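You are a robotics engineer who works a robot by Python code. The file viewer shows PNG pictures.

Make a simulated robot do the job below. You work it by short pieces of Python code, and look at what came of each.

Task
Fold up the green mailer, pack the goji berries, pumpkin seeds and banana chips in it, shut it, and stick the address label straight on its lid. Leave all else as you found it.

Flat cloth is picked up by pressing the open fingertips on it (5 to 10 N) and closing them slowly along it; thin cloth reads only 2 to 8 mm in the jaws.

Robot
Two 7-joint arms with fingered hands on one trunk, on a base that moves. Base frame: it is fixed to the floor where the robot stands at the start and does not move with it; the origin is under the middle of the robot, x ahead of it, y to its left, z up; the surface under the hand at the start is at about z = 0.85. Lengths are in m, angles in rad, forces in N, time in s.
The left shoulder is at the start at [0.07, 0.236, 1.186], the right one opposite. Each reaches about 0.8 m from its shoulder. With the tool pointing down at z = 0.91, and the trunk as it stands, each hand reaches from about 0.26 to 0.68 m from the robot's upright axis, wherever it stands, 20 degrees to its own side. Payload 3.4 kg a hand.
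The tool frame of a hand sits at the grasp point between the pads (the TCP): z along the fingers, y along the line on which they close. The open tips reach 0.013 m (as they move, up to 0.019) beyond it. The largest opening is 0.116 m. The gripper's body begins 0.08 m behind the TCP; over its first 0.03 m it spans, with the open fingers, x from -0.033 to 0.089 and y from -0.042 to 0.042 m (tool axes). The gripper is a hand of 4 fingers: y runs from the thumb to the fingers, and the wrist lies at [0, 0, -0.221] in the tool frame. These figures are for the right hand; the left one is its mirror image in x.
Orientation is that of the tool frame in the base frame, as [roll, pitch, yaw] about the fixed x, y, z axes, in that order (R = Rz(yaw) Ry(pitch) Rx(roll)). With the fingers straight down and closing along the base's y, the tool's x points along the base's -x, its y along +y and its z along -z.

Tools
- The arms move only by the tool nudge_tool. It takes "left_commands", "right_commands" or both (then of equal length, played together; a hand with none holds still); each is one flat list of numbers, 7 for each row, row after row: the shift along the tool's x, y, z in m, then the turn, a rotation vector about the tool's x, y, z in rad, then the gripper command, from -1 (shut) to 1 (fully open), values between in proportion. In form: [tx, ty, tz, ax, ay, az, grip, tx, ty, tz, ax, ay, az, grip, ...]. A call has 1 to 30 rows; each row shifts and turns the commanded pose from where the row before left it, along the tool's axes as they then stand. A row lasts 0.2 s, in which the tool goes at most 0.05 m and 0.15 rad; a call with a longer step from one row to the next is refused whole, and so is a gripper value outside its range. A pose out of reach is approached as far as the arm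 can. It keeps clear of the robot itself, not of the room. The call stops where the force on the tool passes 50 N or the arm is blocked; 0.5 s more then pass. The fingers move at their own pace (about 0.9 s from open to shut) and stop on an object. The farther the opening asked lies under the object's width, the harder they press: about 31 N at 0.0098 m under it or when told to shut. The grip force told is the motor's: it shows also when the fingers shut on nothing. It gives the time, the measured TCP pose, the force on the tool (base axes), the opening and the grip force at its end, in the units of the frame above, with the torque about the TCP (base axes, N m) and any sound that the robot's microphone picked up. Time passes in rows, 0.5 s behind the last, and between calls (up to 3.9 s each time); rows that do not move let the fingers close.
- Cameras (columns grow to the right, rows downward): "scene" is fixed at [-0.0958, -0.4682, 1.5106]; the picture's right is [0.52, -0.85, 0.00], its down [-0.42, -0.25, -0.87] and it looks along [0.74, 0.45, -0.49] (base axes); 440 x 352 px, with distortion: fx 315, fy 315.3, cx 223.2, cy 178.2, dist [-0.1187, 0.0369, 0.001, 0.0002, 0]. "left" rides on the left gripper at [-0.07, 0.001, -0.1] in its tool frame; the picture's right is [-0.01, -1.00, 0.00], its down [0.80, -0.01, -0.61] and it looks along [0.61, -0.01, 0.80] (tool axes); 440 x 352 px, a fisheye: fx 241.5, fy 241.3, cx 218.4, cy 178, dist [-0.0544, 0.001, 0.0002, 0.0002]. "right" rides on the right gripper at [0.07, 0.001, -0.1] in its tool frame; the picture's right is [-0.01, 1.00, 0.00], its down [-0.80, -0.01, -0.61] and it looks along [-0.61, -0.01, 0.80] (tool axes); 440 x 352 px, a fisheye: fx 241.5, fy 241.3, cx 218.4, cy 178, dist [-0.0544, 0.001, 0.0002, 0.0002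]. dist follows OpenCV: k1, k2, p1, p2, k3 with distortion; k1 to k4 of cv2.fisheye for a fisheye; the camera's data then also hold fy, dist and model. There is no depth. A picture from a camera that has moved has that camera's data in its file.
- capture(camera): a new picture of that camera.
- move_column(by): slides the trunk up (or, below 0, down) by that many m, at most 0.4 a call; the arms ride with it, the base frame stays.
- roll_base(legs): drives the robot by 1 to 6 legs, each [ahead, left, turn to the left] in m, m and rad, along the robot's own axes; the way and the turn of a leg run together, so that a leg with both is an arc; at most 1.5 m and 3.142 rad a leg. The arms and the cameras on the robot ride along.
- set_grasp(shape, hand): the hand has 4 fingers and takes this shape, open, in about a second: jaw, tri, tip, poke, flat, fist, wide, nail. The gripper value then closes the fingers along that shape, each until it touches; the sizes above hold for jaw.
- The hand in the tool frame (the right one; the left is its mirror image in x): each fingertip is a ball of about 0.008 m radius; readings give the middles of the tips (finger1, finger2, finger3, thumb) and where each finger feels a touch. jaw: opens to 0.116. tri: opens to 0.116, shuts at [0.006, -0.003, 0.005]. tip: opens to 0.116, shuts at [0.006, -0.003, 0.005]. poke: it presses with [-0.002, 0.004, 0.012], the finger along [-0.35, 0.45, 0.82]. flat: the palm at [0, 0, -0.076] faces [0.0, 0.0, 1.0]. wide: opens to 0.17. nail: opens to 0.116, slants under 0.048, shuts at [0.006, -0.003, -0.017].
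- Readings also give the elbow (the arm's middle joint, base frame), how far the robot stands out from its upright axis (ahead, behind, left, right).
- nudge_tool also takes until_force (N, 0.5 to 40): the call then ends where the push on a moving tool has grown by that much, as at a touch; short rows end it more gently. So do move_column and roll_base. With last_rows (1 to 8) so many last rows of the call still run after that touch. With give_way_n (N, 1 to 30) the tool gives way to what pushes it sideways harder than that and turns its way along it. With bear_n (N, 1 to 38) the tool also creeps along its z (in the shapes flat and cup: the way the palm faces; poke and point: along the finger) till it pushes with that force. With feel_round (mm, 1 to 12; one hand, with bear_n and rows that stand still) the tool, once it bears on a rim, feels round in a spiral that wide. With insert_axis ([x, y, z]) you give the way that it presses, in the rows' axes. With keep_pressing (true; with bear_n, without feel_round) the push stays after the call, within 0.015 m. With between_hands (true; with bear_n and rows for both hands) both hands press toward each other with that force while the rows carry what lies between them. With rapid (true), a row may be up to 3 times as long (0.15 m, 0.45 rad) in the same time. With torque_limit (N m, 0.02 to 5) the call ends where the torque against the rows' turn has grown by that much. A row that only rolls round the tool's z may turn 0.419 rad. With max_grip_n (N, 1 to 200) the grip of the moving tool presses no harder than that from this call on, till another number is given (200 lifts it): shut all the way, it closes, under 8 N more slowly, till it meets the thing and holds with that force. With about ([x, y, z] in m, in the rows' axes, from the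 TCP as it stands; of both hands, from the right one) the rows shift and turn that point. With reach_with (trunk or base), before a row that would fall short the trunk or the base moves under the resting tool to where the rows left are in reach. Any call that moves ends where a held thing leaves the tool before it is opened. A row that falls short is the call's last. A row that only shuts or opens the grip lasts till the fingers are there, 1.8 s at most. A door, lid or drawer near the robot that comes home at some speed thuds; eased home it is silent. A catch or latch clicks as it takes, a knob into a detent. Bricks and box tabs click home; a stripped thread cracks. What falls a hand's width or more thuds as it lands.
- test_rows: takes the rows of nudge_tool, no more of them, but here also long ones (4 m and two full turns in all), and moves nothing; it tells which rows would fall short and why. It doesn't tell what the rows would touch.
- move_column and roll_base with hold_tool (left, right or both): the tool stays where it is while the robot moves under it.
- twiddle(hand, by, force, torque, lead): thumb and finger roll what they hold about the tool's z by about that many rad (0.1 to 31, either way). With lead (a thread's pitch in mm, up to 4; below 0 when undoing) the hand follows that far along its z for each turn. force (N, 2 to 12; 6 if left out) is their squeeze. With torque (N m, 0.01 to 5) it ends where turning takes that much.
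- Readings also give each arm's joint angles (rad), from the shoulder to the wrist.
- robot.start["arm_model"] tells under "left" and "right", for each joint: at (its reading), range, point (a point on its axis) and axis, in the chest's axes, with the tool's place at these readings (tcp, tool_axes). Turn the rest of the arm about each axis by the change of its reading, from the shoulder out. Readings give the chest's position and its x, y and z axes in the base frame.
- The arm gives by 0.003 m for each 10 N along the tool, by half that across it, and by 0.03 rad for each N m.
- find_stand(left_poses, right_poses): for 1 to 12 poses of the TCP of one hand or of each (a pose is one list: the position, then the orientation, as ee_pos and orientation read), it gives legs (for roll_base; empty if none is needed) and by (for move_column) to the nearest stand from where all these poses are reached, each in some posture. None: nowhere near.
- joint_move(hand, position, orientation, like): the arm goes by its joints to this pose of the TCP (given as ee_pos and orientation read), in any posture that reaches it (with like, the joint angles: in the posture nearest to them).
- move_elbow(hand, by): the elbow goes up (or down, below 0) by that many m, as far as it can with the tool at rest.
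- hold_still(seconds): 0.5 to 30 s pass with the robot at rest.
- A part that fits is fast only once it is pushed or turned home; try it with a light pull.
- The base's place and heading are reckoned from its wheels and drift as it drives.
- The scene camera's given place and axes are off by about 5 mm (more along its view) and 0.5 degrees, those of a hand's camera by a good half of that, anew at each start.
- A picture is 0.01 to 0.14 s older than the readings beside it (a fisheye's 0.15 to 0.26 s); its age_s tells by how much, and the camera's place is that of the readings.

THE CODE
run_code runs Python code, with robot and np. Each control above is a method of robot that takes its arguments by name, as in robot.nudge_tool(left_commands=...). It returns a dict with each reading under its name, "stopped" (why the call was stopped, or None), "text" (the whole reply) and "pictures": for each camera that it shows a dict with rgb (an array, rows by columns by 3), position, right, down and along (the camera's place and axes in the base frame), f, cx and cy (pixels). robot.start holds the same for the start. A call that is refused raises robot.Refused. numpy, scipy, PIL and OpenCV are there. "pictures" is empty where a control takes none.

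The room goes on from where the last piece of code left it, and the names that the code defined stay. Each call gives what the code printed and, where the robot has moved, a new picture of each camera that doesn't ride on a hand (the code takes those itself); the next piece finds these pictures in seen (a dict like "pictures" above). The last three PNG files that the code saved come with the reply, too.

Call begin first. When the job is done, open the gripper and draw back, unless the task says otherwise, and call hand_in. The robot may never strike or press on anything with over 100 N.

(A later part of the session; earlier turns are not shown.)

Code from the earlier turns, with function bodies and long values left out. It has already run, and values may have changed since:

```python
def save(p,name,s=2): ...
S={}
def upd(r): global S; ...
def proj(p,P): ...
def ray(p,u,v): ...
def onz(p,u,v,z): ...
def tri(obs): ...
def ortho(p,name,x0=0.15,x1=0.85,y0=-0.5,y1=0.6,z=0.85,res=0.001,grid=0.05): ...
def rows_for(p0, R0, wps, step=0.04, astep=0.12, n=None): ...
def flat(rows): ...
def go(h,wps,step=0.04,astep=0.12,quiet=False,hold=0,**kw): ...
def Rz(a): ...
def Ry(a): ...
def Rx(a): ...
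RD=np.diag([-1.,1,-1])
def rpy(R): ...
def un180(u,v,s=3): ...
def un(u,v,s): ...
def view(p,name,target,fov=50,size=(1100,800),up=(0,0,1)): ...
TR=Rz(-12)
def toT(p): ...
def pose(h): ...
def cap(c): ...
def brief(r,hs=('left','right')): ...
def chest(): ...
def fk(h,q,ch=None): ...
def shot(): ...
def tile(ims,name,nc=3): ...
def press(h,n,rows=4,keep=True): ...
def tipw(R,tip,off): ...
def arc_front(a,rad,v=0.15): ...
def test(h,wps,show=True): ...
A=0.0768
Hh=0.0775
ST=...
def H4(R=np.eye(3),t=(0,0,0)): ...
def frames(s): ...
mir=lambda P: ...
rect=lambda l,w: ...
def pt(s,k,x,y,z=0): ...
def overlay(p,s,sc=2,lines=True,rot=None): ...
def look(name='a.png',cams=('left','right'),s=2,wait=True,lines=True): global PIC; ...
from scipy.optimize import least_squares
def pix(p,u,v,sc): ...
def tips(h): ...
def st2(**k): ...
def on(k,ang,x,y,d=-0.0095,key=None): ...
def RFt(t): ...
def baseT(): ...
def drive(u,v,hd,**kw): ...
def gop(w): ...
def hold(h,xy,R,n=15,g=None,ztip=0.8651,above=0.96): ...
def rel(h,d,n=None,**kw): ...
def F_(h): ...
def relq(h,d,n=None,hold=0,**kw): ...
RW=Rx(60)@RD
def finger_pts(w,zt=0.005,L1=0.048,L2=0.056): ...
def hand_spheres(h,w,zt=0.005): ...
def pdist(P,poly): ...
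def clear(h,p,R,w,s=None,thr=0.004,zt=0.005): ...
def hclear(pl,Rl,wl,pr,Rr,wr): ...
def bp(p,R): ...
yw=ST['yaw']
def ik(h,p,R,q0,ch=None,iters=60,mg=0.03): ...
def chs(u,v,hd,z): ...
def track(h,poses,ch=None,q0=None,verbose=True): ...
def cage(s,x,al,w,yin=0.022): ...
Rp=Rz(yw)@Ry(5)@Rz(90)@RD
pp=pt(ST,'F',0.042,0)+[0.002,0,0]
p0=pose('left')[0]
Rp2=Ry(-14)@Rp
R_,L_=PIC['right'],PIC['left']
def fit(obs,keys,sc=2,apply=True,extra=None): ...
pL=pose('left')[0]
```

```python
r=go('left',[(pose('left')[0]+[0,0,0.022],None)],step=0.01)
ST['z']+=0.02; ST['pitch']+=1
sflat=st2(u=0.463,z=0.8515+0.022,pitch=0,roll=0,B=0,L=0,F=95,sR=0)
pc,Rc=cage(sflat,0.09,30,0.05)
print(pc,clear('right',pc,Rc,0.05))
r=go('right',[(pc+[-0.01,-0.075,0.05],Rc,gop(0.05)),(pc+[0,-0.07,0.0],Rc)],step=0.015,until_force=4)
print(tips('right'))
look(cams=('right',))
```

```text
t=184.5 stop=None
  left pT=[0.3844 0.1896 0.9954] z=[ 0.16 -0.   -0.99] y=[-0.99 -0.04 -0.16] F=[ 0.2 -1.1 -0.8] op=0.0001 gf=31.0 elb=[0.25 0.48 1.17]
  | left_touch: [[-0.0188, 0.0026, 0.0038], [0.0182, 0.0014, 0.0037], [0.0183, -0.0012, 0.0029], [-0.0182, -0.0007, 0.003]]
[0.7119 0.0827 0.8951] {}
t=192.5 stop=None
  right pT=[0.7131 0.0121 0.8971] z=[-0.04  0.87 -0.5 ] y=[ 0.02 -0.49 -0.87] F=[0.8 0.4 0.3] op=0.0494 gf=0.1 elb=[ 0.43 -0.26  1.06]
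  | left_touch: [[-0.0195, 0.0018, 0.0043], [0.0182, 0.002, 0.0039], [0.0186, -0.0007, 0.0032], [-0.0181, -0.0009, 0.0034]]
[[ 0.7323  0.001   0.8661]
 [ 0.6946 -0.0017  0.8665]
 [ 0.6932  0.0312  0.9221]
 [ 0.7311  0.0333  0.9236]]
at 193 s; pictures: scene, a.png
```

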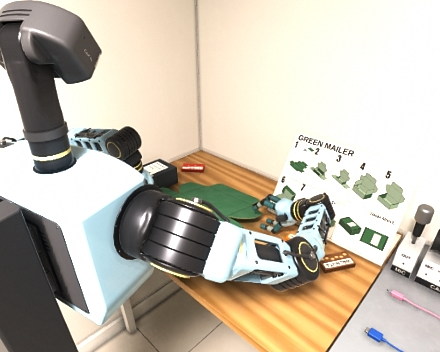

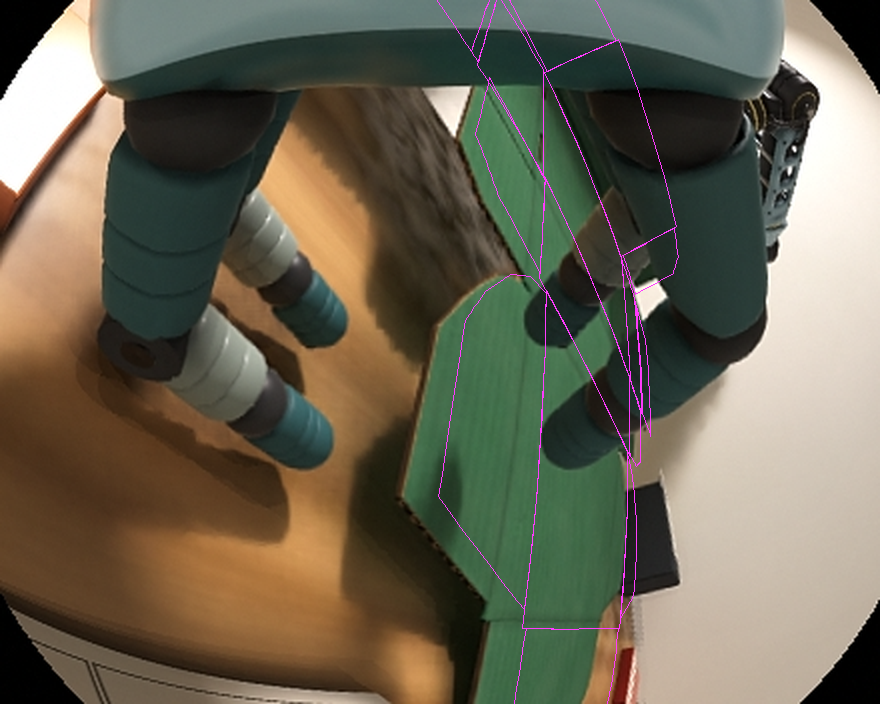

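```python
R_=PIC['right']; pL=pose('left')[0]
fit([(R_,'dR',.068,.119,402,495),(R_,'dR',.068,.066,438,325),(R_,'L',.15,-.109,484,618),(R_,'eBR',.0715,.059,459,140)],['u','z','pitch','F','B','dR'],2,extra=lambda s:list((pt(s,'F',0.042,0)-pL)*500)+[s['B']*0.2,s['dR']*0.2])
print(pt(ST,'dR',.068,.066),pt(ST,'dR',.068,.119),pt(ST,'T',.071,0))
r=go('left',[(pose('left')[0]+[0,0,0.012],None)],step=0.01)
r=go('right',[(pc+[-0.004,-0.07,-0.002],Rc),(pc+[-0.004,-0.035,-0.002],Rc)],step=0.006,until_force=3)
print(tips('right'))
look(cams=('right',),lines=False)
```

```text
{'u': 0.4663, 'z': 0.9363, 'pitch': 13.5252, 'F': 66.432, 'B': -0.9139, 'dR': 1.9752} [ 0.4  0.8 -0.3  0.6  0.1 -1.9  0.5  0.6  0.  -0.7  0.1 -0.2  0.4]
[0.6885 0.0234 0.8892] [0.7403 0.0256 0.8781] [0.8318 0.2064 0.8525]
t=194.1 stop=None
  left pT=[0.3824 0.189  1.0057] z=[ 0.16 -0.   -0.99] y=[-0.99 -0.04 -0.16] F=[ 0.5  0.1 -2.1] op=0.0001 gf=30.4 elb=[0.26 0.48 1.18]
  | left_touch: [[-0.0188, 0.0022, 0.0038], [0.0191, 0.002, 0.0043], [0.0188, -0.0008, 0.0033], [-0.018, -0.0013, 0.0033]]
t=196.4 stop=None
  right pT=[0.71   0.0474 0.8912] z=[-0.03  0.86 -0.5 ] y=[ 0.01 -0.5  -0.86] F=[ 0.5  0.  -0.3] op=0.0494 gf=0.0 elb=[ 0.43 -0.24  1.05]
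  | left_touch: [[-0.0185, 0.0018, 0.0042], [0.0192, 0.0017, 0.0037], [0.0199, -0.0008, 0.0029], [-0.0177, -0.0005, 0.0043]]
[[0.7289 0.0359 0.8601]
 [0.6911 0.0336 0.8608]
 [0.6905 0.0669 0.9162]
 [0.7284 0.0687 0.9174]]
at 197 s; pictures: scene, a.png
```

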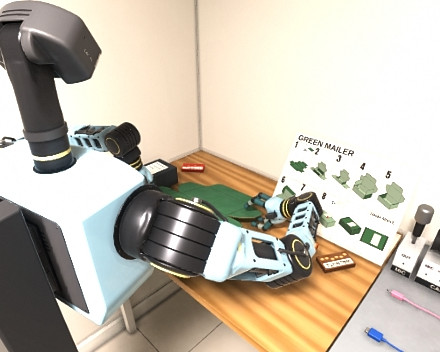

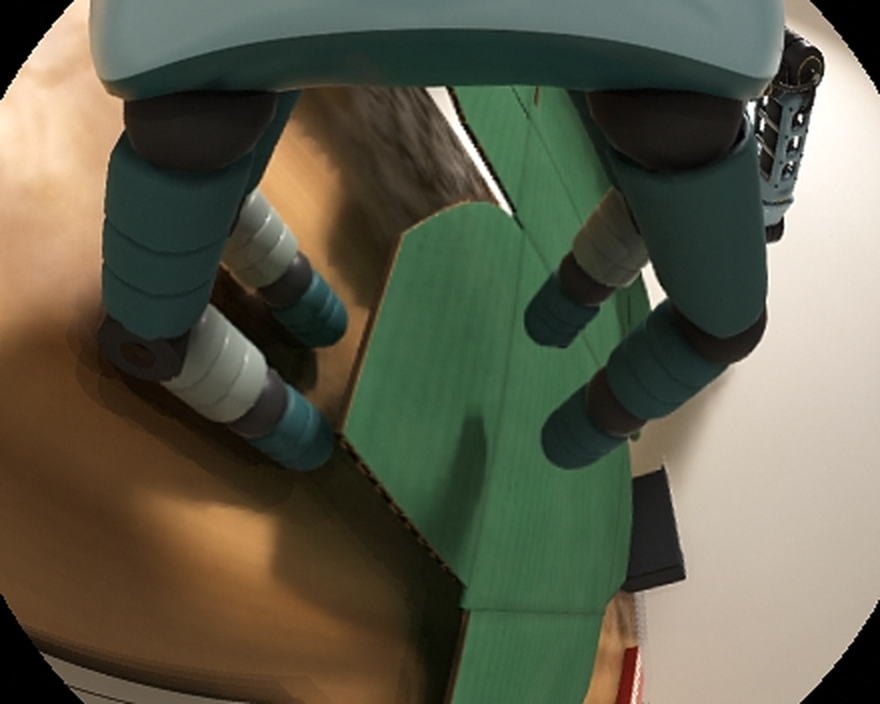

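```python
r=go('right',[(pc+[-0.004,0,0.0],Rc)],step=0.006,until_force=3)
print(tips('right'))
pset=p0+[-0.031,0,0.002]
r=go('left',[(pset+[0,0,0.04],Ry(-6)@Rp),(pset+[0,0,0.008],Ry(-2)@Rp)],step=0.01,astep=0.04)
r=go('left',[(pset+[0,0,-0.004],Ry(-2)@Rp)],step=0.003,until_force=2)
ST.update(u=0.4606,z=0.853,pitch=0,roll=0,F=93,B=8,L=0,dR=0,sR=0)
look(cams=('right','left'))
```

```text
t=199.0 stop=None
  right pT=[0.7052 0.0815 0.8958] z=[-0.04  0.86 -0.5 ] y=[ 0.03 -0.5  -0.86] F=[0.6 0.2 0.2] op=0.0494 gf=0.0 elb=[ 0.43 -0.23  1.05]
  | left_touch: [[-0.0184, 0.0017, 0.0043], [0.0183, 0.002, 0.0041], [0.0189, -0.0019, 0.0033], [-0.0186, -0.0011, 0.0045]]
[[0.7245 0.0701 0.8649]
 [0.6868 0.0674 0.8653]
 [0.6853 0.1007 0.9206]
 [0.7231 0.103  0.9221]]
t=202.1 stop=None
  left pT=[0.3885 0.1916 0.9046] z=[-0.06 -0.01 -1.  ] y=[-1.   -0.05  0.06] F=[ 0.7  0.  -1.1] op=0.0001 gf=30.4 elb=[0.26 0.46 1.13]
  | left_touch: [[-0.0187, 0.0022, 0.0041], [0.0184, 0.002, 0.0039], [0.0189, -0.0011, 0.0039], [-0.0171, -0.0009, 0.0039]]
  | right_touch: [-, [-0.0196, 0.04, -0.0364], -, -]
t=203.9 stop=stopped in row 5 (left hand): the force on the tool changed by as much as was asked; the commanded pose now lies on the row's line, as far along as the tool got
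  left pT=[0.3893 0.1907 0.8935] z=[-0.06 -0.   -1.  ] y=[-1.   -0.05  0.06] F=[-0.6  1.   1.2] op=0.0001 gf=31.0 elb=[0.26 0.46 1.13]
  | left_touch: [[-0.0187, 0.0015, 0.0041], [0.0185, 0.0023, 0.0044], [0.0185, -0.0013, 0.0033], [-0.0179, -0.0017, 0.0043]]
  | right_touch: [-, [-0.0186, 0.0399, -0.0354], -, -]
  | stopped in row 5 (left hand): the force on the tool changed by as much as was asked; the commanded pose now lies on the row's line, as far along as the tool got
at 204 s; pictures: scene, a.png, b.png
```

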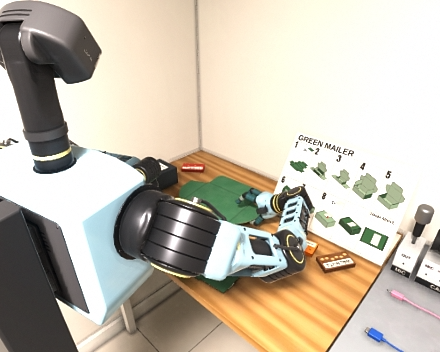

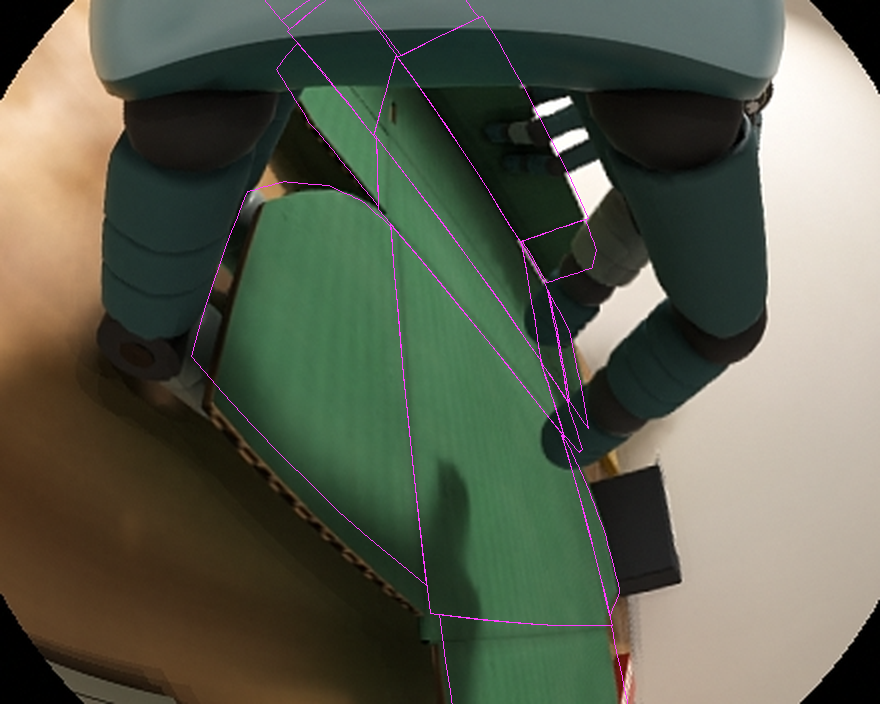

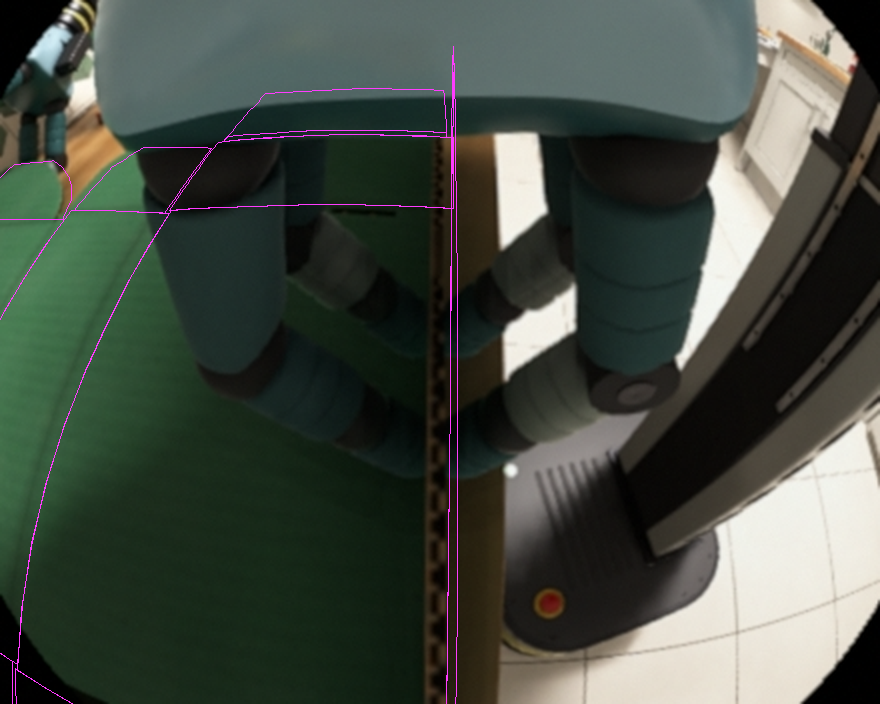

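```python
p,R=pose('left')
r=go('left',[(p,R,gop(0.04))],hold=2,quiet=True)
r=go('left',[(p+[0.004,0,0.08],R)],step=0.02,quiet=True)
RL=Rz(182.5)@RD
r=go('left',[([0.45,0.195,0.98],RL,1)],astep=0.14)
ST.update(u=0.4635,z=0.8515,F=95,B=6)
look(cams=('left',))
```

```text
t=210.4 stop=None
  left pT=[0.4507 0.1942 0.9809] z=[ 0.  0. -1.] y=[ 0.05 -1.   -0.  ] F=[ 0.9 -0.2 -0.4] op=0.1157 gf=0.2 elb=[0.28 0.44 1.15]
  | right_touch: [-, [-0.0187, 0.039, -0.0334], -, -]
at 211 s; pictures: scene, a.png
```

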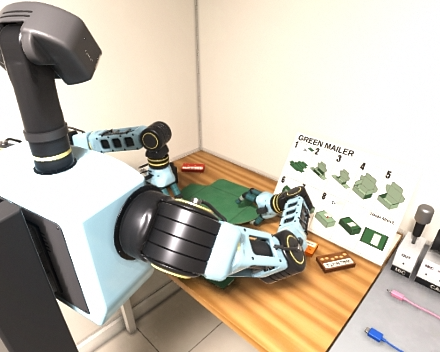

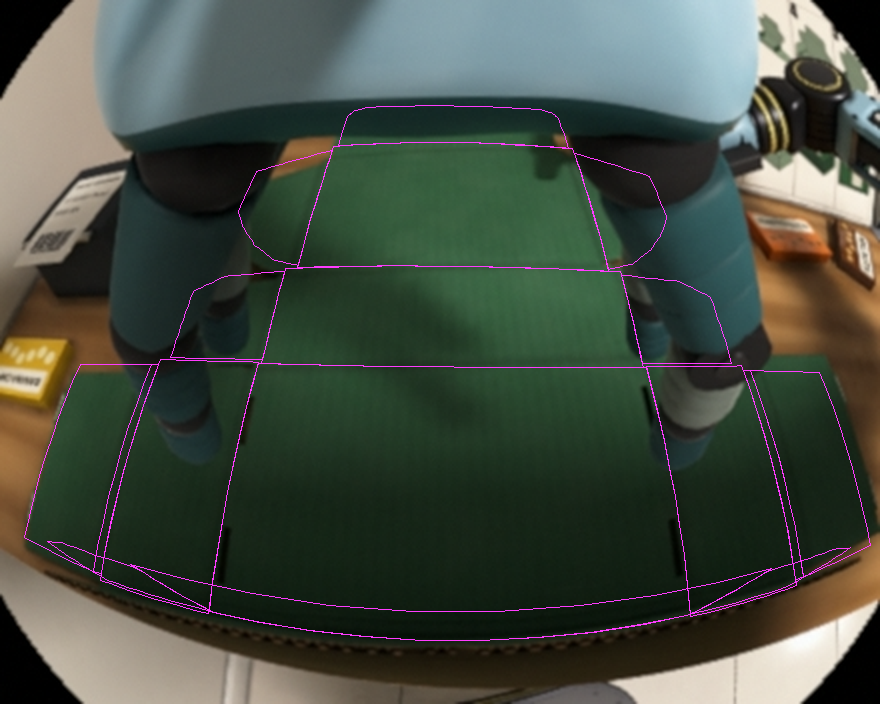

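```python
go('left',[([0.447,0.195,0.89],RL)],step=0.02,quiet=True)
r=go('left',([0.447,0.195,0.857],RL),step=0.003,until_force=6,quiet=True)
r=press('left',20)
look(cams=('right','left'))
```

```text
t=216.7 stop=None
  left pT=[0.4493 0.1934 0.863 ] z=[-0. -0. -1.] y=[ 0.05 -1.    0.  ] F=[-1.3  1.5 19.8] op=0.1155 gf=0.1 elb=[0.27 0.44 1.1 ]
  | left_touch: [[-0.0187, 0.0664, 0.0108], [0.0187, 0.0655, 0.0112], [0.0197, -0.0672, 0.0116], [-0.0187, -0.0677, 0.0108]]
  | right_touch: [-, [-0.0187, 0.0354, -0.0233], -, -]
at 217 s; pictures: scene, a.png, b.png
```

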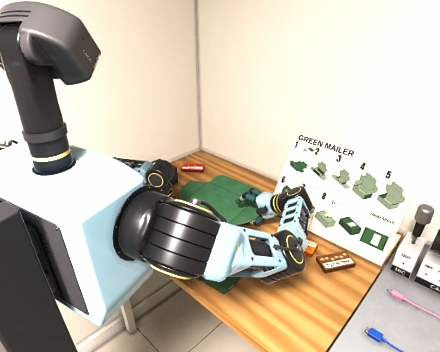

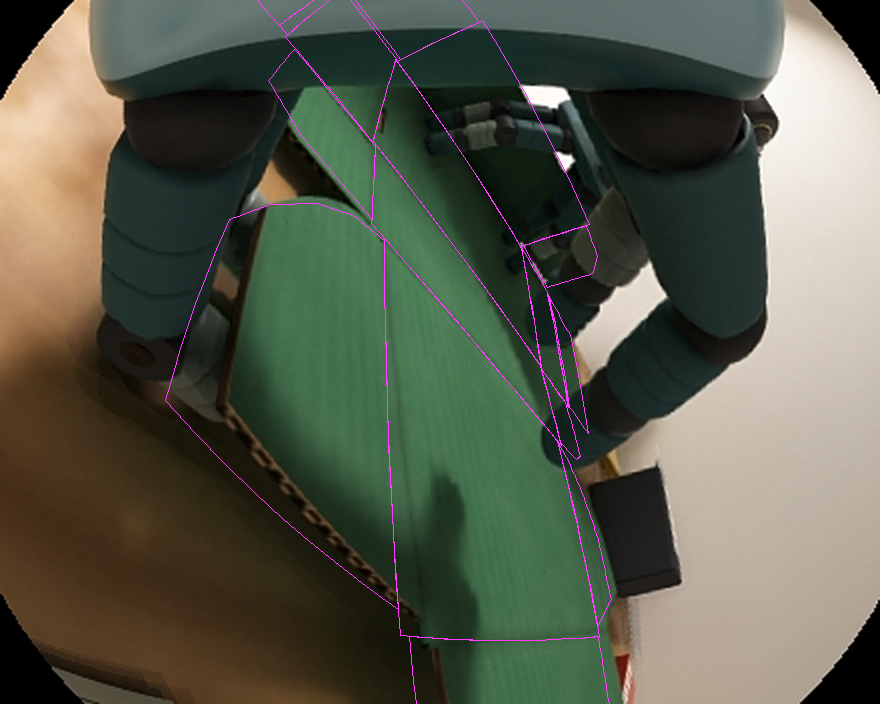

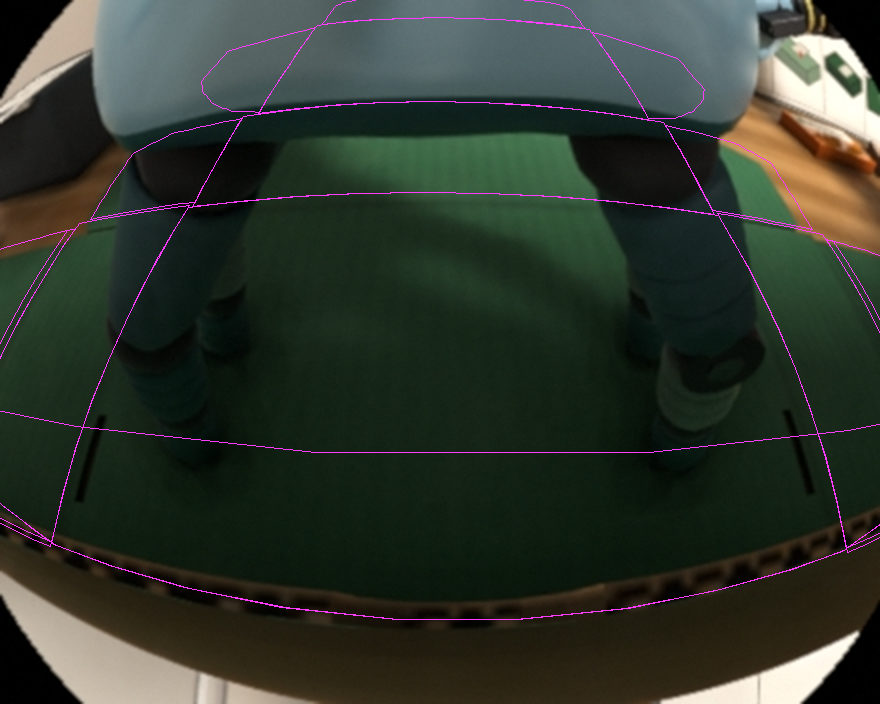

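```python
R_,L_=PIC['right'],PIC['left']
fit([(L_,'base',-.056,-.114,812,494),(L_,'base',-.024,-.114,787,410),(L_,'base',-.056,.114,79,502),(L_,'base',-.024,.114,102,415),(L_,'F',.0775,0.012,605,592),(L_,'F',.0775,-0.012,340,600)],['u','v','yaw','F'],2)
plan=[(12,3,30),(25,12,25),(40,20,20),(60,22,15),(72,22,12),(81,22,10)]
for b,l,al in plan:
    s=st2(B=b,L=l,dR=8); pc,Rc=cage(s,0.09,al,0.05); print(b,clear('right',pc,Rc,0.05,s),clear('left',*pose('left'),0.116,s,thr=0.01),hclear(*pose('left'),0.116,pc,Rc,0.05))
test('right',[cage(st2(B=b,L=l),0.09,al,0.05) for b,l,al in plan])
```

```text
{'u': 0.4609, 'v': 0.1938, 'yaw': 3.6302, 'F': 88.4528} [ -3.6   0.5  -2.8   2.1   4.    1.    2.8   2.2 -21.    2.6  18.8   0.5]
12 {'tipc+:dR': 3, 'finc+:dR': 3, 'tipo+:dR': 3, 'fino+:dR': 3} {'tipc+:base': -3, 'tipc+:table': 0, 'tipc-:base': -3, 'tipc-:table': 0, 'tipo+:base': -3, 'tipo+:table': 0, 'tipo-:base': -3, 'tipo-:table': 0} 0.188
25 {'tipc+:dR': 3, 'tipo+:dR': 3} {'tipc+:base': -3, 'tipc+:table': 0, 'tipc-:base': -3, 'tipc-:table': 0, 'tipo+:base': -3, 'tipo+:table': 0, 'tipo-:base': -3, 'tipo-:table': 0} 0.155
40 {'tipc+:dR': 3, 'tipo+:dR': 3} {'tipc+:base': -3, 'tipc+:table': 0, 'tipc-:base': -3, 'tipc-:table': 0, 'tipo+:base': -3, 'tipo+:table': 0, 'tipo-:base': -3, 'tipo-:table': 0} 0.119
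60 {'tipc+:dR': 3, 'tipo+:dR': 3} {'tipc+:base': -3, 'tipc+:table': 0, 'tipc-:base': -3, 'tipc-:table': 0, 'tipo+:base': -3, 'tipo+:table': 0, 'tipo-:base': -3, 'tipo-:table': 0} 0.085
72 {'tipc+:dR': 3, 'tipo+:dR': 3} {'tipc+:base': -3, 'tipc+:table': 0, 'tipc-:base': -3, 'tipc-:table': 0, 'tipo+:base': -3, 'tipo+:table': 0, 'tipo-:base': -3, 'tipo-:table': 0} 0.073
81 {'tipc+:dR': 3, 'tipo+:dR': 3} {'tipc+:base': -3, 'tipc+:table': 0, 'tipc-:base': -3, 'tipc-:table': 0, 'tipo+:base': -3, 'tipo+:table': 0, 'tipo-:base': -3, 'tipo-:table': 0, 'wrist:T': 9} 0.07
every row is in reach
at 217 s; pictures: scene
```

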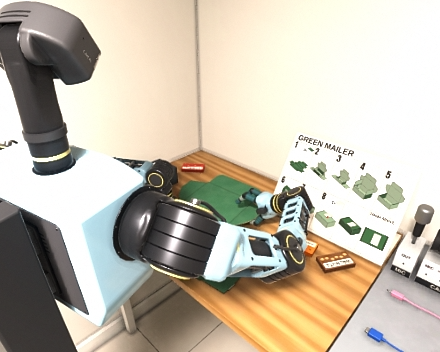

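```python
def brief(r,hs=('left','right')):
    s='t=%.1f stop=%s'%(r['time'],(r['stopped'] or 'None')[:75])
    for h in hs:
        p,R=pose(h)
        s+='\n  %s pT=%s z=%s y=%s F=%s op=%.4f gf=%.1f elb=%s'%(h,np.round(p,4),np.round(R[:,2],2),np.round(R[:,1],2),np.round(TR.T@np.array(r[h+'_wrist_force']),1),r[h+'_opening'],r[h+'_gripper_force'],np.round(TR.T@np.array(r[h+'_elbow']),2))
    known=('time','left_','right_','trunk travel','robot x','stands out','chest','right joints allow','left joints allow','stopped in row')
    for l in r['text'].split('\n'):
        if not l.startswith(known) or any(l.startswith(h+'_touch') for h in hs): s+='\n  | '+l
    print(s)
for b,l,al in plan[:4]:
    s=st2(B=b,L=l); pc,Rc=cage(s,0.09,al,0.05)
    r=go('right',[(pc,Rc)],step=0.008,astep=0.05,until_force=7,hold=2)
    if r['stopped']: break
ST.update(B=b,L=l,dR=8)
look(cams=('right','scene'))
```

```text
t=219.3 stop=None
  right pT=[0.7024 0.0895 0.9124] z=[ 0.08  0.87 -0.48] y=[ 0.25 -0.48 -0.84] F=[-1.5 -2.7 -1.6] op=0.0495 gf=0.1 elb=[ 0.42 -0.25  1.04]
  | right_touch: [[0.0196, 0.042, -0.0421], [-0.0186, 0.0408, -0.0425], -, -]
t=222.8 stop=None
  right pT=[0.6713 0.0847 0.9543] z=[ 0.19  0.92 -0.34] y=[ 0.57 -0.39 -0.72] F=[ 0.9 -1.  -1. ] op=0.0493 gf=0.0 elb=[ 0.37 -0.29  1.01]
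  | right_touch: [[0.0191, 0.0275, 0.0028], -, -, -]
t=225.7 stop=None
  right pT=[0.6319 0.08   0.9911] z=[ 0.23  0.96 -0.17] y=[ 0.83 -0.29 -0.47] F=[ 0.5 -1.1 -1.5] op=0.0492 gf=0.1 elb=[ 0.33 -0.31  1.  ]
  | right_touch: [[0.0188, 0.0253, 0.0031], -, -, -]
t=229.2 stop=None
  right pT=[0.5719 0.0723 1.0112] z=[ 0.2   0.98 -0.04] y=[ 0.97 -0.2  -0.14] F=[ 0.8  0.2 -0.5] op=0.0495 gf=0.1 elb=[ 0.28 -0.32  0.98]
  | right_touch: [[0.0193, 0.0258, 0.0037], -, -, -]
at 230 s; pictures: scene, a.png, b.png
```

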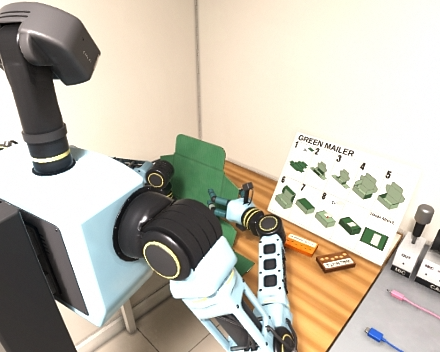

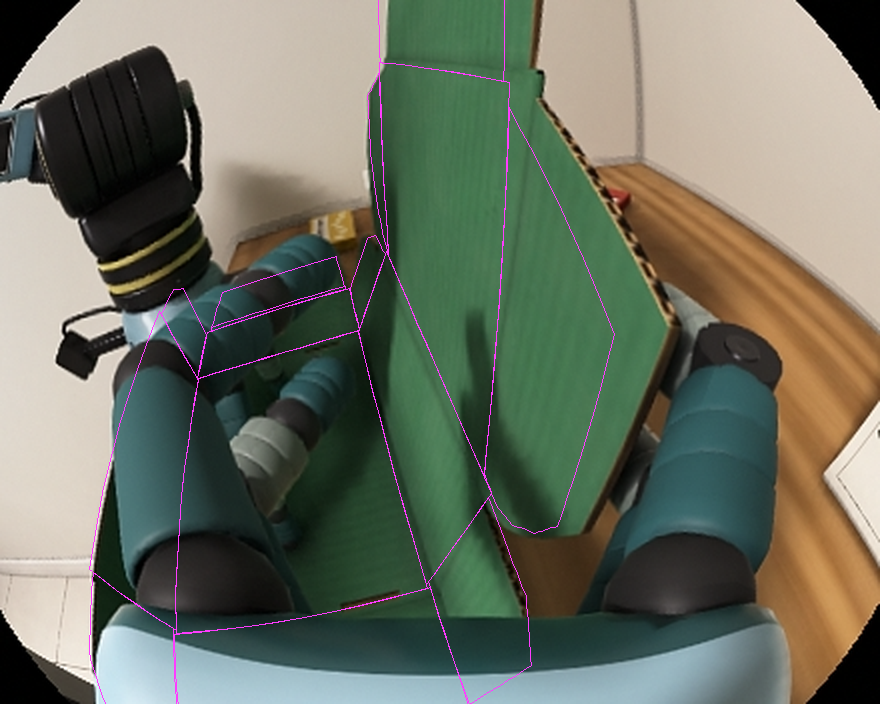

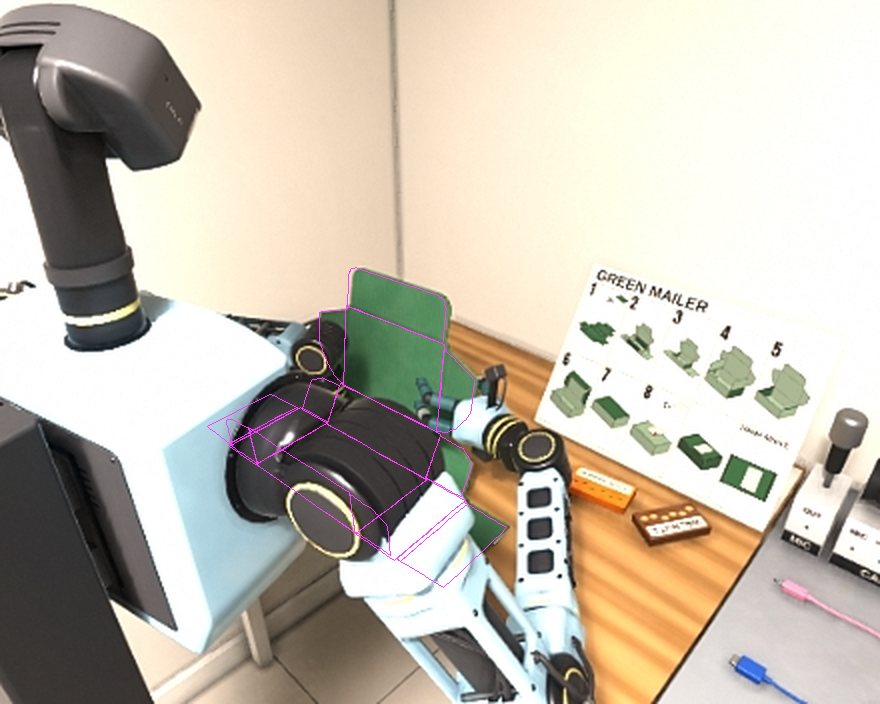

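```python
for b,l,al in plan[4:]:
    s=st2(B=b,L=l); pc,Rc=cage(s,0.09,al,0.05,yin=0.026)
    r=go('right',[(pc,Rc)],step=0.008,astep=0.05,until_force=7,hold=2)
    if r['stopped']: break
ST.update(B=b,L=l,dR=3)
brief(r,('left',)); print(S['right_joint angles'])
look(cams=('right','left'))
```

```text
t=232.7 stop=None
  right pT=[0.5408 0.0669 1.0129] z=[0.15 0.99 0.02] y=[ 0.99 -0.15  0.07] F=[1.2 0.2 1.2] op=0.0495 gf=0.1 elb=[ 0.25 -0.32  0.98]
  | right_touch: [[0.0192, 0.0259, 0.0042], -, -, -]
t=234.3 stop=None
  right pT=[0.5146 0.0644 1.0097] z=[0.11 0.99 0.04] y=[ 0.97 -0.11  0.22] F=[0.7 0.  0. ] op=0.0495 gf=0.0 elb=[ 0.24 -0.32  0.97]
  | right_touch: [[0.0185, 0.0266, 0.0041], -, -, -]
t=234.3 stop=None
  left pT=[0.4497 0.1923 0.8638] z=[ 0.  0. -1.] y=[ 0.04 -1.   -0.  ] F=[ 1.3  1.1 19.5] op=0.1158 gf=0.1 elb=[0.27 0.44 1.1 ]
  | left_touch: [[-0.0195, 0.0657, 0.0111], [0.0191, 0.0658, 0.0109], [0.0192, -0.0661, 0.0114], [-0.0193, -0.0655, 0.0113]]
[-0.178, 0.489, -0.136, 2.044, 1.92, -0.867, -0.012]
at 235 s; pictures: scene, a.png, b.png
```

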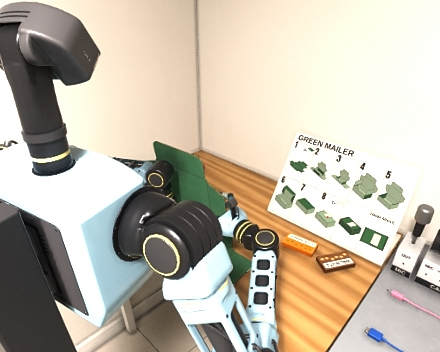

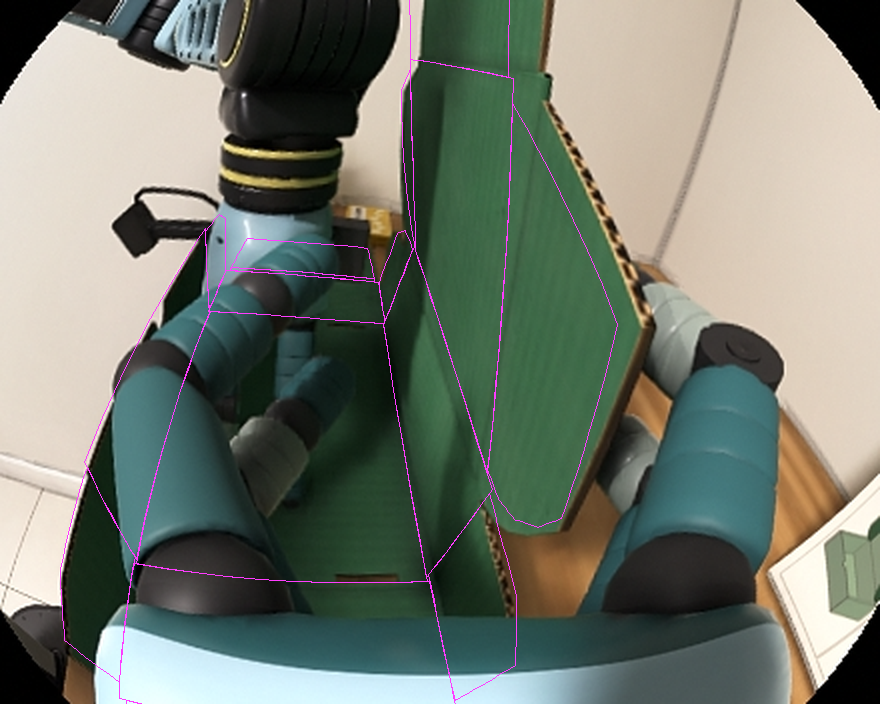

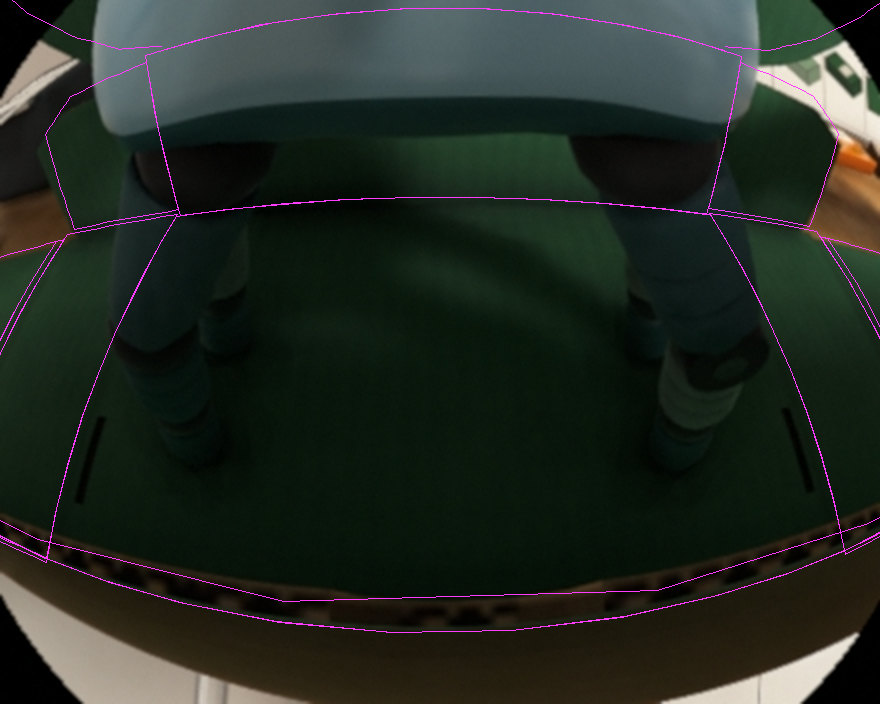

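```python
for b,l,al in [(65,10,12),(50,2,15)]:
    pc,Rc=cage(st2(B=b,L=l),0.09,al,0.05,yin=0.026); r=go('right',[(pc,Rc)],step=0.01,astep=0.06,quiet=True)
brief(r,('right',))
ph=pt(ST,'iL',0.04,0); Rh=Rz(ST['yaw']+90)@RD; ph[2]=0.865; print(ph)
track('left',[(np.array([0.44,0.2,0.98]),RL),(ph+[0,0,0.12],Rh),(ph,Rh)])
plan2=[(70,12,10,.05),(85,18,5,.04),(100,18,-5,.03),(115,18,-15,.025),(125,18,-22,.02),(133,18,-25,.02)]
for b,l,al,w in plan2:
    s=st2(B=b,L=l,dR=3); pc,Rc=cage(s,0.08,al,w); print(b,pc,clear('right',pc,Rc,w,s),{k:v for k,v in clear('left',ph,Rh,0.09,s,thr=0.012).items() if 'tip' not in k})
test('right',[cage(st2(B=b,L=l),0.08,al,w) for b,l,al,w in plan2])
track('right',[cage(st2(B=b,L=l),0.08,al,w) for b,l,al,w in plan2])
```

```text
t=239.4 stop=None
  right pT=[0.6314 0.072  0.9969] z=[ 0.14  0.98 -0.16] y=[ 0.78 -0.21 -0.59] F=[-0.1  0.6  0. ] op=0.0497 gf=0.2 elb=[ 0.35 -0.31  1.01]
[0.4454 0.4383 0.865 ]
   left 0 [ 1.24  0.6  -1.28  2.01  1.37 -1.77 -0.45] elb [0.27 0.45 1.15] wr [0.44 0.2  1.2 ]
   left 0 [ 1.27  1.14 -1.24  1.82  1.47 -1.65 -2.7 ] elb [0.15 0.52 1.18] wr [0.45 0.44 1.21]
   left 0 [ 1.08  1.09 -1.36  1.72  1.32 -1.38 -2.72] elb [0.16 0.52 1.15] wr [0.45 0.44 1.09]
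70 [0.5598 0.0696 1.0069] {'tipc+:dR': 1, 'tipo+:dR': 1} {}
85 [0.5165 0.0635 1.0024] {'tipc+:dR': 1, 'tipo+:dR': 1} {}
100 [0.4839 0.057  0.9924] {'tipc+:dR': 1, 'tipo+:dR': 1} {}
115 [0.4528 0.0519 0.9741] {'tipc+:dR': 1, 'tipo+:dR': 1} {}
125 [0.4352 0.0495 0.9589] {'tipc+:dR': 1, 'tipo+:dR': 1} {}
133 [0.4217 0.0479 0.9429] {'tipc+:dR': 1, 'tipc-:eFR': 3, 'finc-:eFR': 1, 'tipo+:dR': 1} {}
every row is in reach
   right 0 [ 0.03  0.56 -0.24  1.9   1.93 -0.84  0.41] elb [ 0.28 -0.32  0.98] wr [ 0.54 -0.15  1.01]
   right 0 [-0.09  0.51 -0.17  1.96  1.97 -0.95 -0.04] elb [ 0.25 -0.32  0.97] wr [ 0.51 -0.16  1.  ]
   right 0 [-0.09  0.54 -0.17  1.95  1.96 -1.11 -0.29] elb [ 0.26 -0.32  0.98] wr [ 0.51 -0.16  1.  ]
   right 0 [-0.09  0.6  -0.2   2.01  1.88 -1.2  -0.47] elb [ 0.26 -0.34  0.98] wr [ 0.51 -0.16  1.01]
   right 0 [-0.08  0.65 -0.23  2.07  1.77 -1.22 -0.56] elb [ 0.27 -0.35  0.99] wr [ 0.5  -0.15  1.03]
   right 0 [-0.14  0.67 -0.25  2.13  1.68 -1.18 -0.65] elb [ 0.26 -0.35  1.  ] wr [ 0.48 -0.15  1.02]
at 239 s; pictures: scene
```

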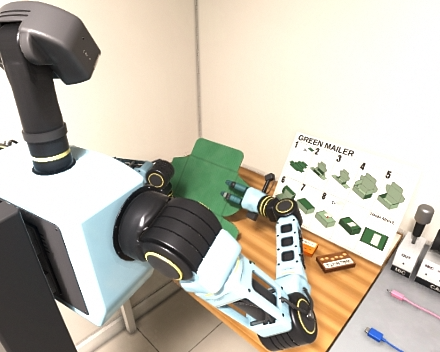

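```python
p,R=pose('left')
r=go('left',[(p+[0,0,0.02],R),([0.447,0.2,0.975],R)],step=0.02,quiet=True)
r=go('left',[([0.44,0.33,0.98],Rz(140)@RD,gop(0.09)),(ph+[0,0,0.10],Rh)],step=0.025,astep=0.12)
look(cams=('left',))
print(S['stands out'])
```

```text
t=245.4 stop=None
  left pT=[0.4462 0.4371 0.9683] z=[-0.01  0.   -1.  ] y=[-1.   -0.06  0.01] F=[ 0.3 -0.3 -0.1] op=0.0913 gf=0.1 elb=[0.16 0.53 1.18]
[0.591, 0.263, 0.543, 0.46]
at 246 s; pictures: scene, a.png
```

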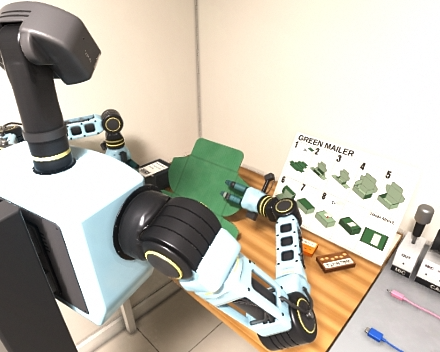

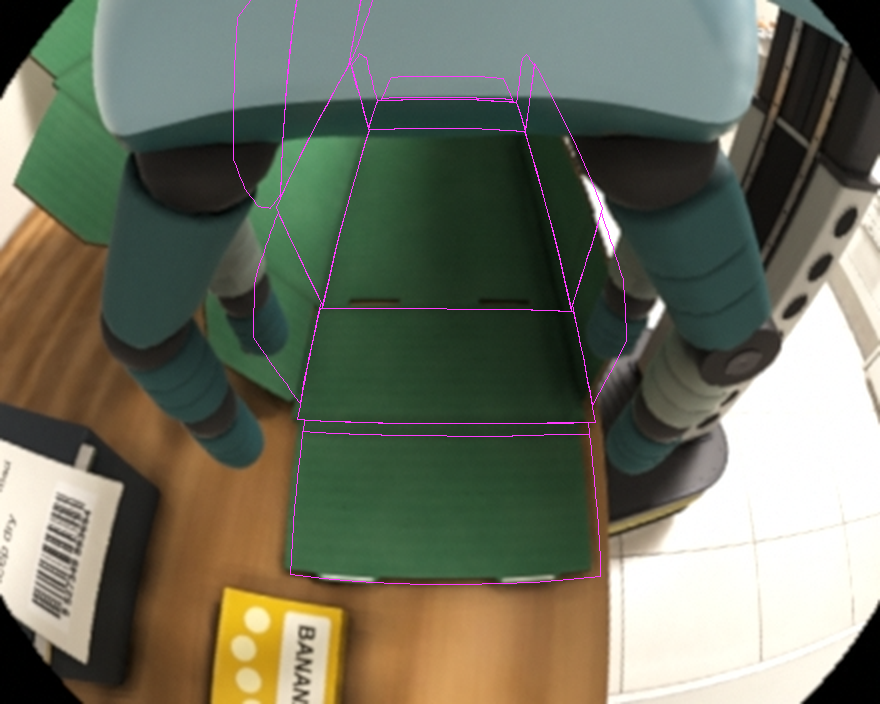

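```python
r=hold('left',(0.448,0.437),Rh,20,above=0.93)
for b,l,al,w in plan2[:4]:
    s=st2(B=b,L=l); pc,Rc=cage(s,0.08,al,w)
    r=go('right',[(pc,Rc,gop(w))],step=0.008,astep=0.05,until_force=7,hold=2)
    if r['stopped']: break
ST.update(B=b,L=l,dR=3)
look(cams=('right','left'))
```

```text
t=250.0 stop=None
  left pT=[0.4494 0.4375 0.8654] z=[ 0. -0. -1.] y=[-1.   -0.06 -0.  ] F=[ 0.5  2.9 21.6] op=0.0878 gf=0.2 elb=[0.16 0.52 1.14]
  | left_touch: [[-0.0189, 0.059, 0.0117], [0.0182, 0.0586, 0.012], [0.0175, -0.0578, 0.0115], -]
t=254.0 stop=None
  right pT=[0.561  0.0698 1.0092] z=[ 0.11  0.99 -0.02] y=[ 0.98 -0.11 -0.14] F=[ 1.1 -0.8 -0.2] op=0.0497 gf=0.1 elb=[ 0.28 -0.31  0.98]
  | right_touch: [[0.019, 0.0263, 0.0039], -, -, -]
t=256.8 stop=None
  right pT=[0.5161 0.0628 1.0009] z=[0.01 1.   0.02] y=[ 0.97 -0.02  0.22] F=[-0.3  0.8  0.7] op=0.0389 gf=0.0 elb=[ 0.25 -0.31  0.97]
  | right_touch: [[0.019, 0.0205, 0.0036], -, -, -]
t=259.3 stop=None
  right pT=[0.4833 0.0572 0.9917] z=[-0.14  0.99 -0.05] y=[0.87 0.14 0.47] F=[-0.3  0.1  0.1] op=0.0305 gf=0.1 elb=[ 0.25 -0.32  0.98]
  | right_touch: [[0.0191, 0.0146, 0.0059], -, -, -]
t=261.6 stop=None
  right pT=[0.4519 0.0527 0.9741] z=[-0.24  0.95 -0.18] y=[0.69 0.3  0.66] F=[0.7 0.8 0.9] op=0.0254 gf=0.0 elb=[ 0.26 -0.33  0.99]
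  | right_touch: [[0.0191, 0.0137, 0.0071], -, -, -]
at 262 s; pictures: scene, a.png, b.png
```

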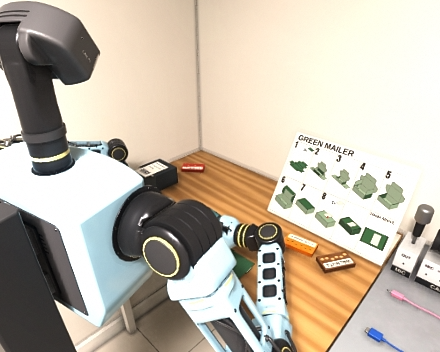

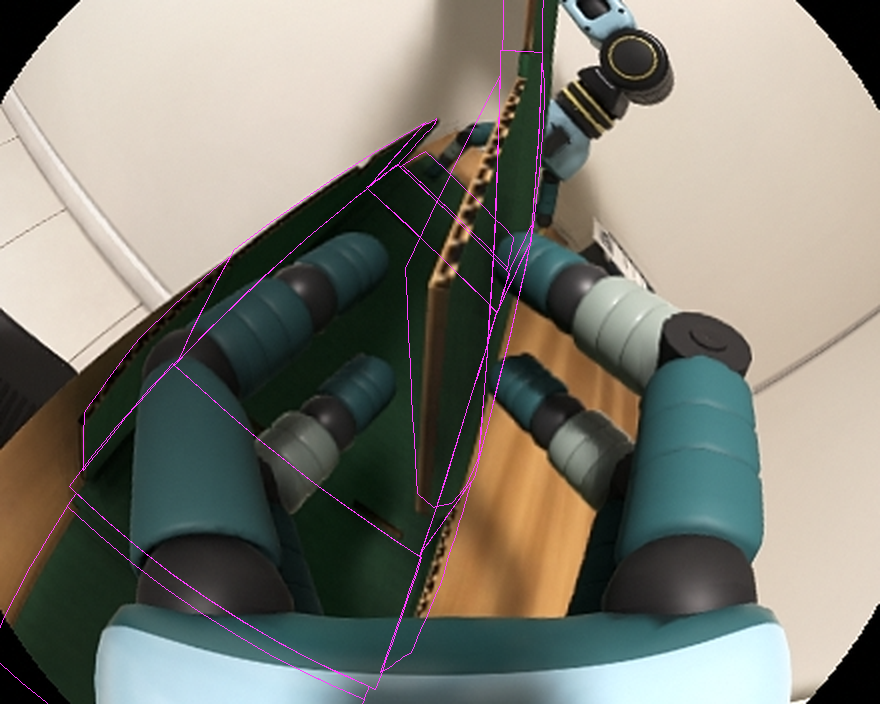

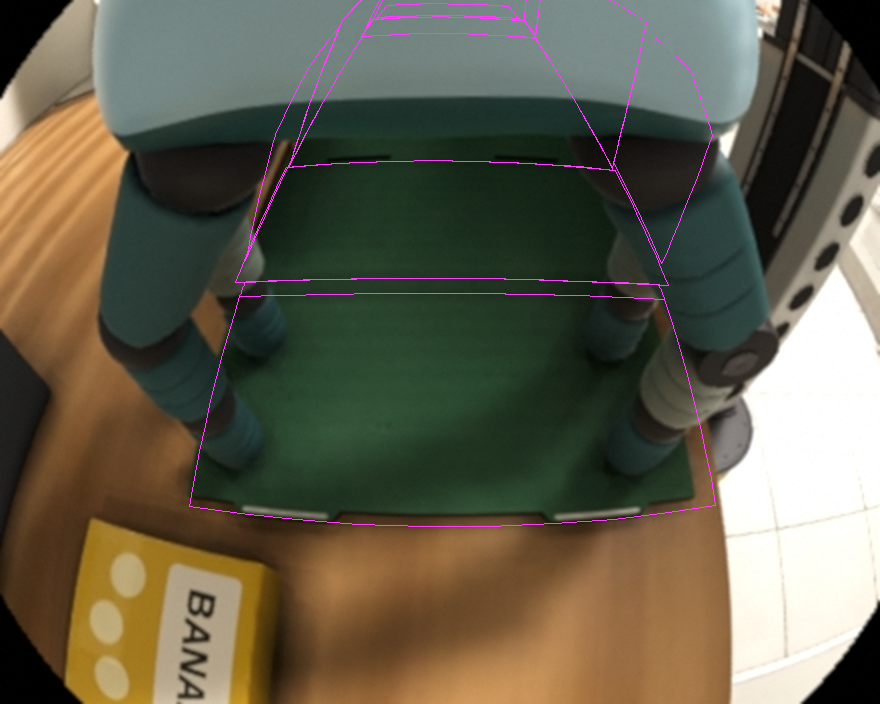

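```python
for b,l,al,w in [(125,18,-22,.02),(131,18,-25,.02)]:
    s=st2(B=b,L=l); pc,Rc=cage(s,0.08,al,w)
    r=go('right',[(pc,Rc,gop(w))],step=0.008,astep=0.05,until_force=7,hold=2)
    if r['stopped']: break
ST.update(B=b,L=l,dR=3)
look(cams=('right',),s=2.5)
```

```text
t=264.2 stop=None
  right pT=[0.4371 0.0514 0.96  ] z=[-0.29  0.91 -0.3 ] y=[0.53 0.41 0.74] F=[0.5 0.9 1.5] op=0.0205 gf=0.1 elb=[ 0.27 -0.34  0.99]
  | right_touch: [[0.0189, 0.0133, 0.0076], -, -, -]
t=265.8 stop=None
  right pT=[0.4248 0.0456 0.9458] z=[-0.27  0.89 -0.36] y=[0.44 0.45 0.78] F=[1.5 1.7 1.7] op=0.0207 gf=0.0 elb=[ 0.25 -0.35  1.  ]
  | right_touch: [[0.0191, 0.0125, 0.0075], -, -, -]
at 266 s; pictures: scene, a.png
```

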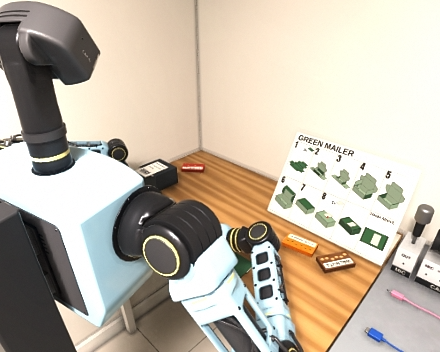

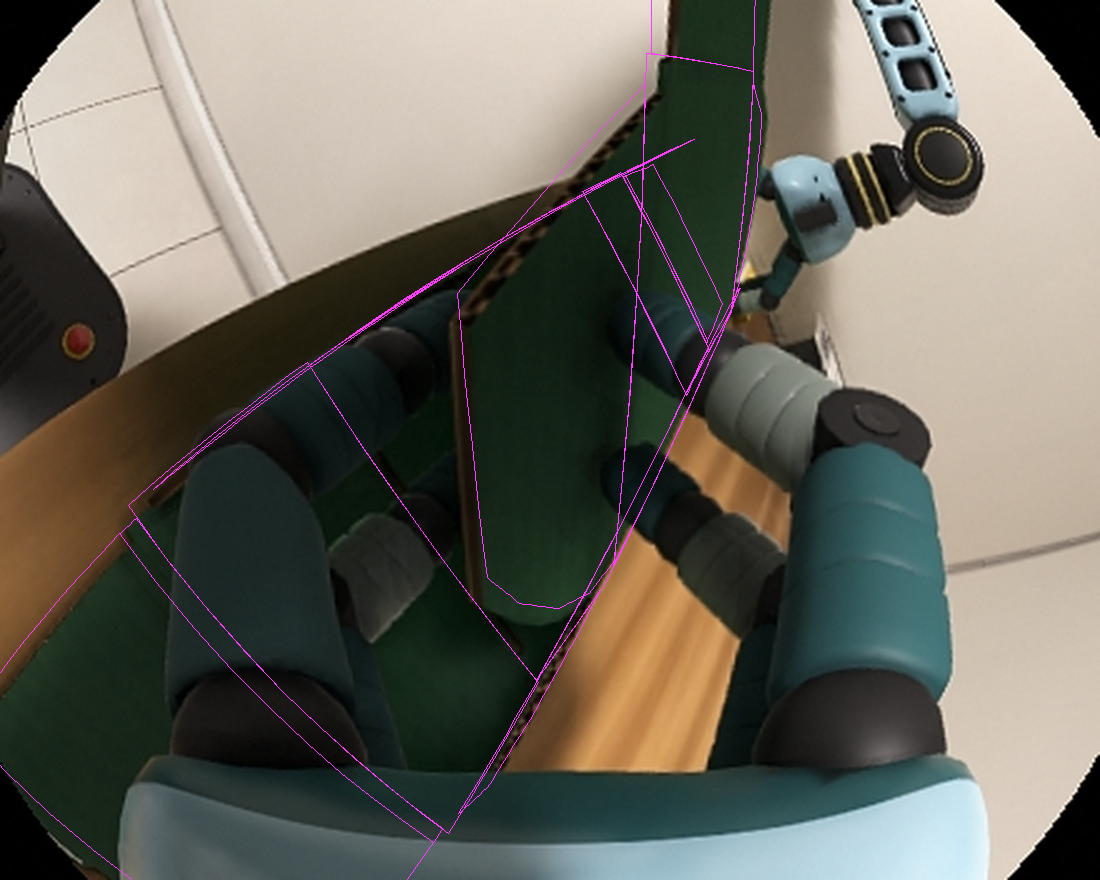

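```python
for b,l,al,w in [(118,12,-15,.025),(100,5,-5,.04),(88,-2,0,.05)]:
    s=st2(B=b,L=l); pc,Rc=cage(s,0.08,al,w)
    r=go('right',[(pc,Rc,gop(w))],step=0.012,astep=0.07,quiet=True)
brief(r,('right',))
r=go('right',[(pc+[0.005,-0.10,0],Rc,gop(.05))],step=0.015,quiet=True)
r=go('right',[([0.50,-0.06,1.0],Rz(90)@Ry(-25)@RD,1)],step=0.03)
ST.update(B=91,L=0,dR=0)
look(cams=('right','scene'),s=2.5)
print(S['right_joint angles'])
```

```text
t=271.9 stop=None
  right pT=[0.5321 0.0615 1.0112] z=[-0.06  1.   -0.  ] y=[ 1.    0.06 -0.07] F=[-0.1  0.2  0.5] op=0.0494 gf=0.1 elb=[ 0.29 -0.32  0.98]
t=277.4 stop=None
  right pT=[ 0.5191 -0.0481  1.0043] z=[ 0.48  0.79 -0.39] y=[ 0.1  -0.49 -0.87] F=[-0.6 -0.  -0.2] op=0.1155 gf=0.1 elb=[ 0.22 -0.45  1.13]
  | right hand out of reach, approached as far as the arm can: row 13 (row 13: joint 4 at its end (1 is at the shoulder); short by 0.002 m and 0.105 rad)
[-0.902, 1.134, 0.414, 2.51, 1.162, -0.323, 2.597]
at 278 s; pictures: scene, a.png, b.png
```

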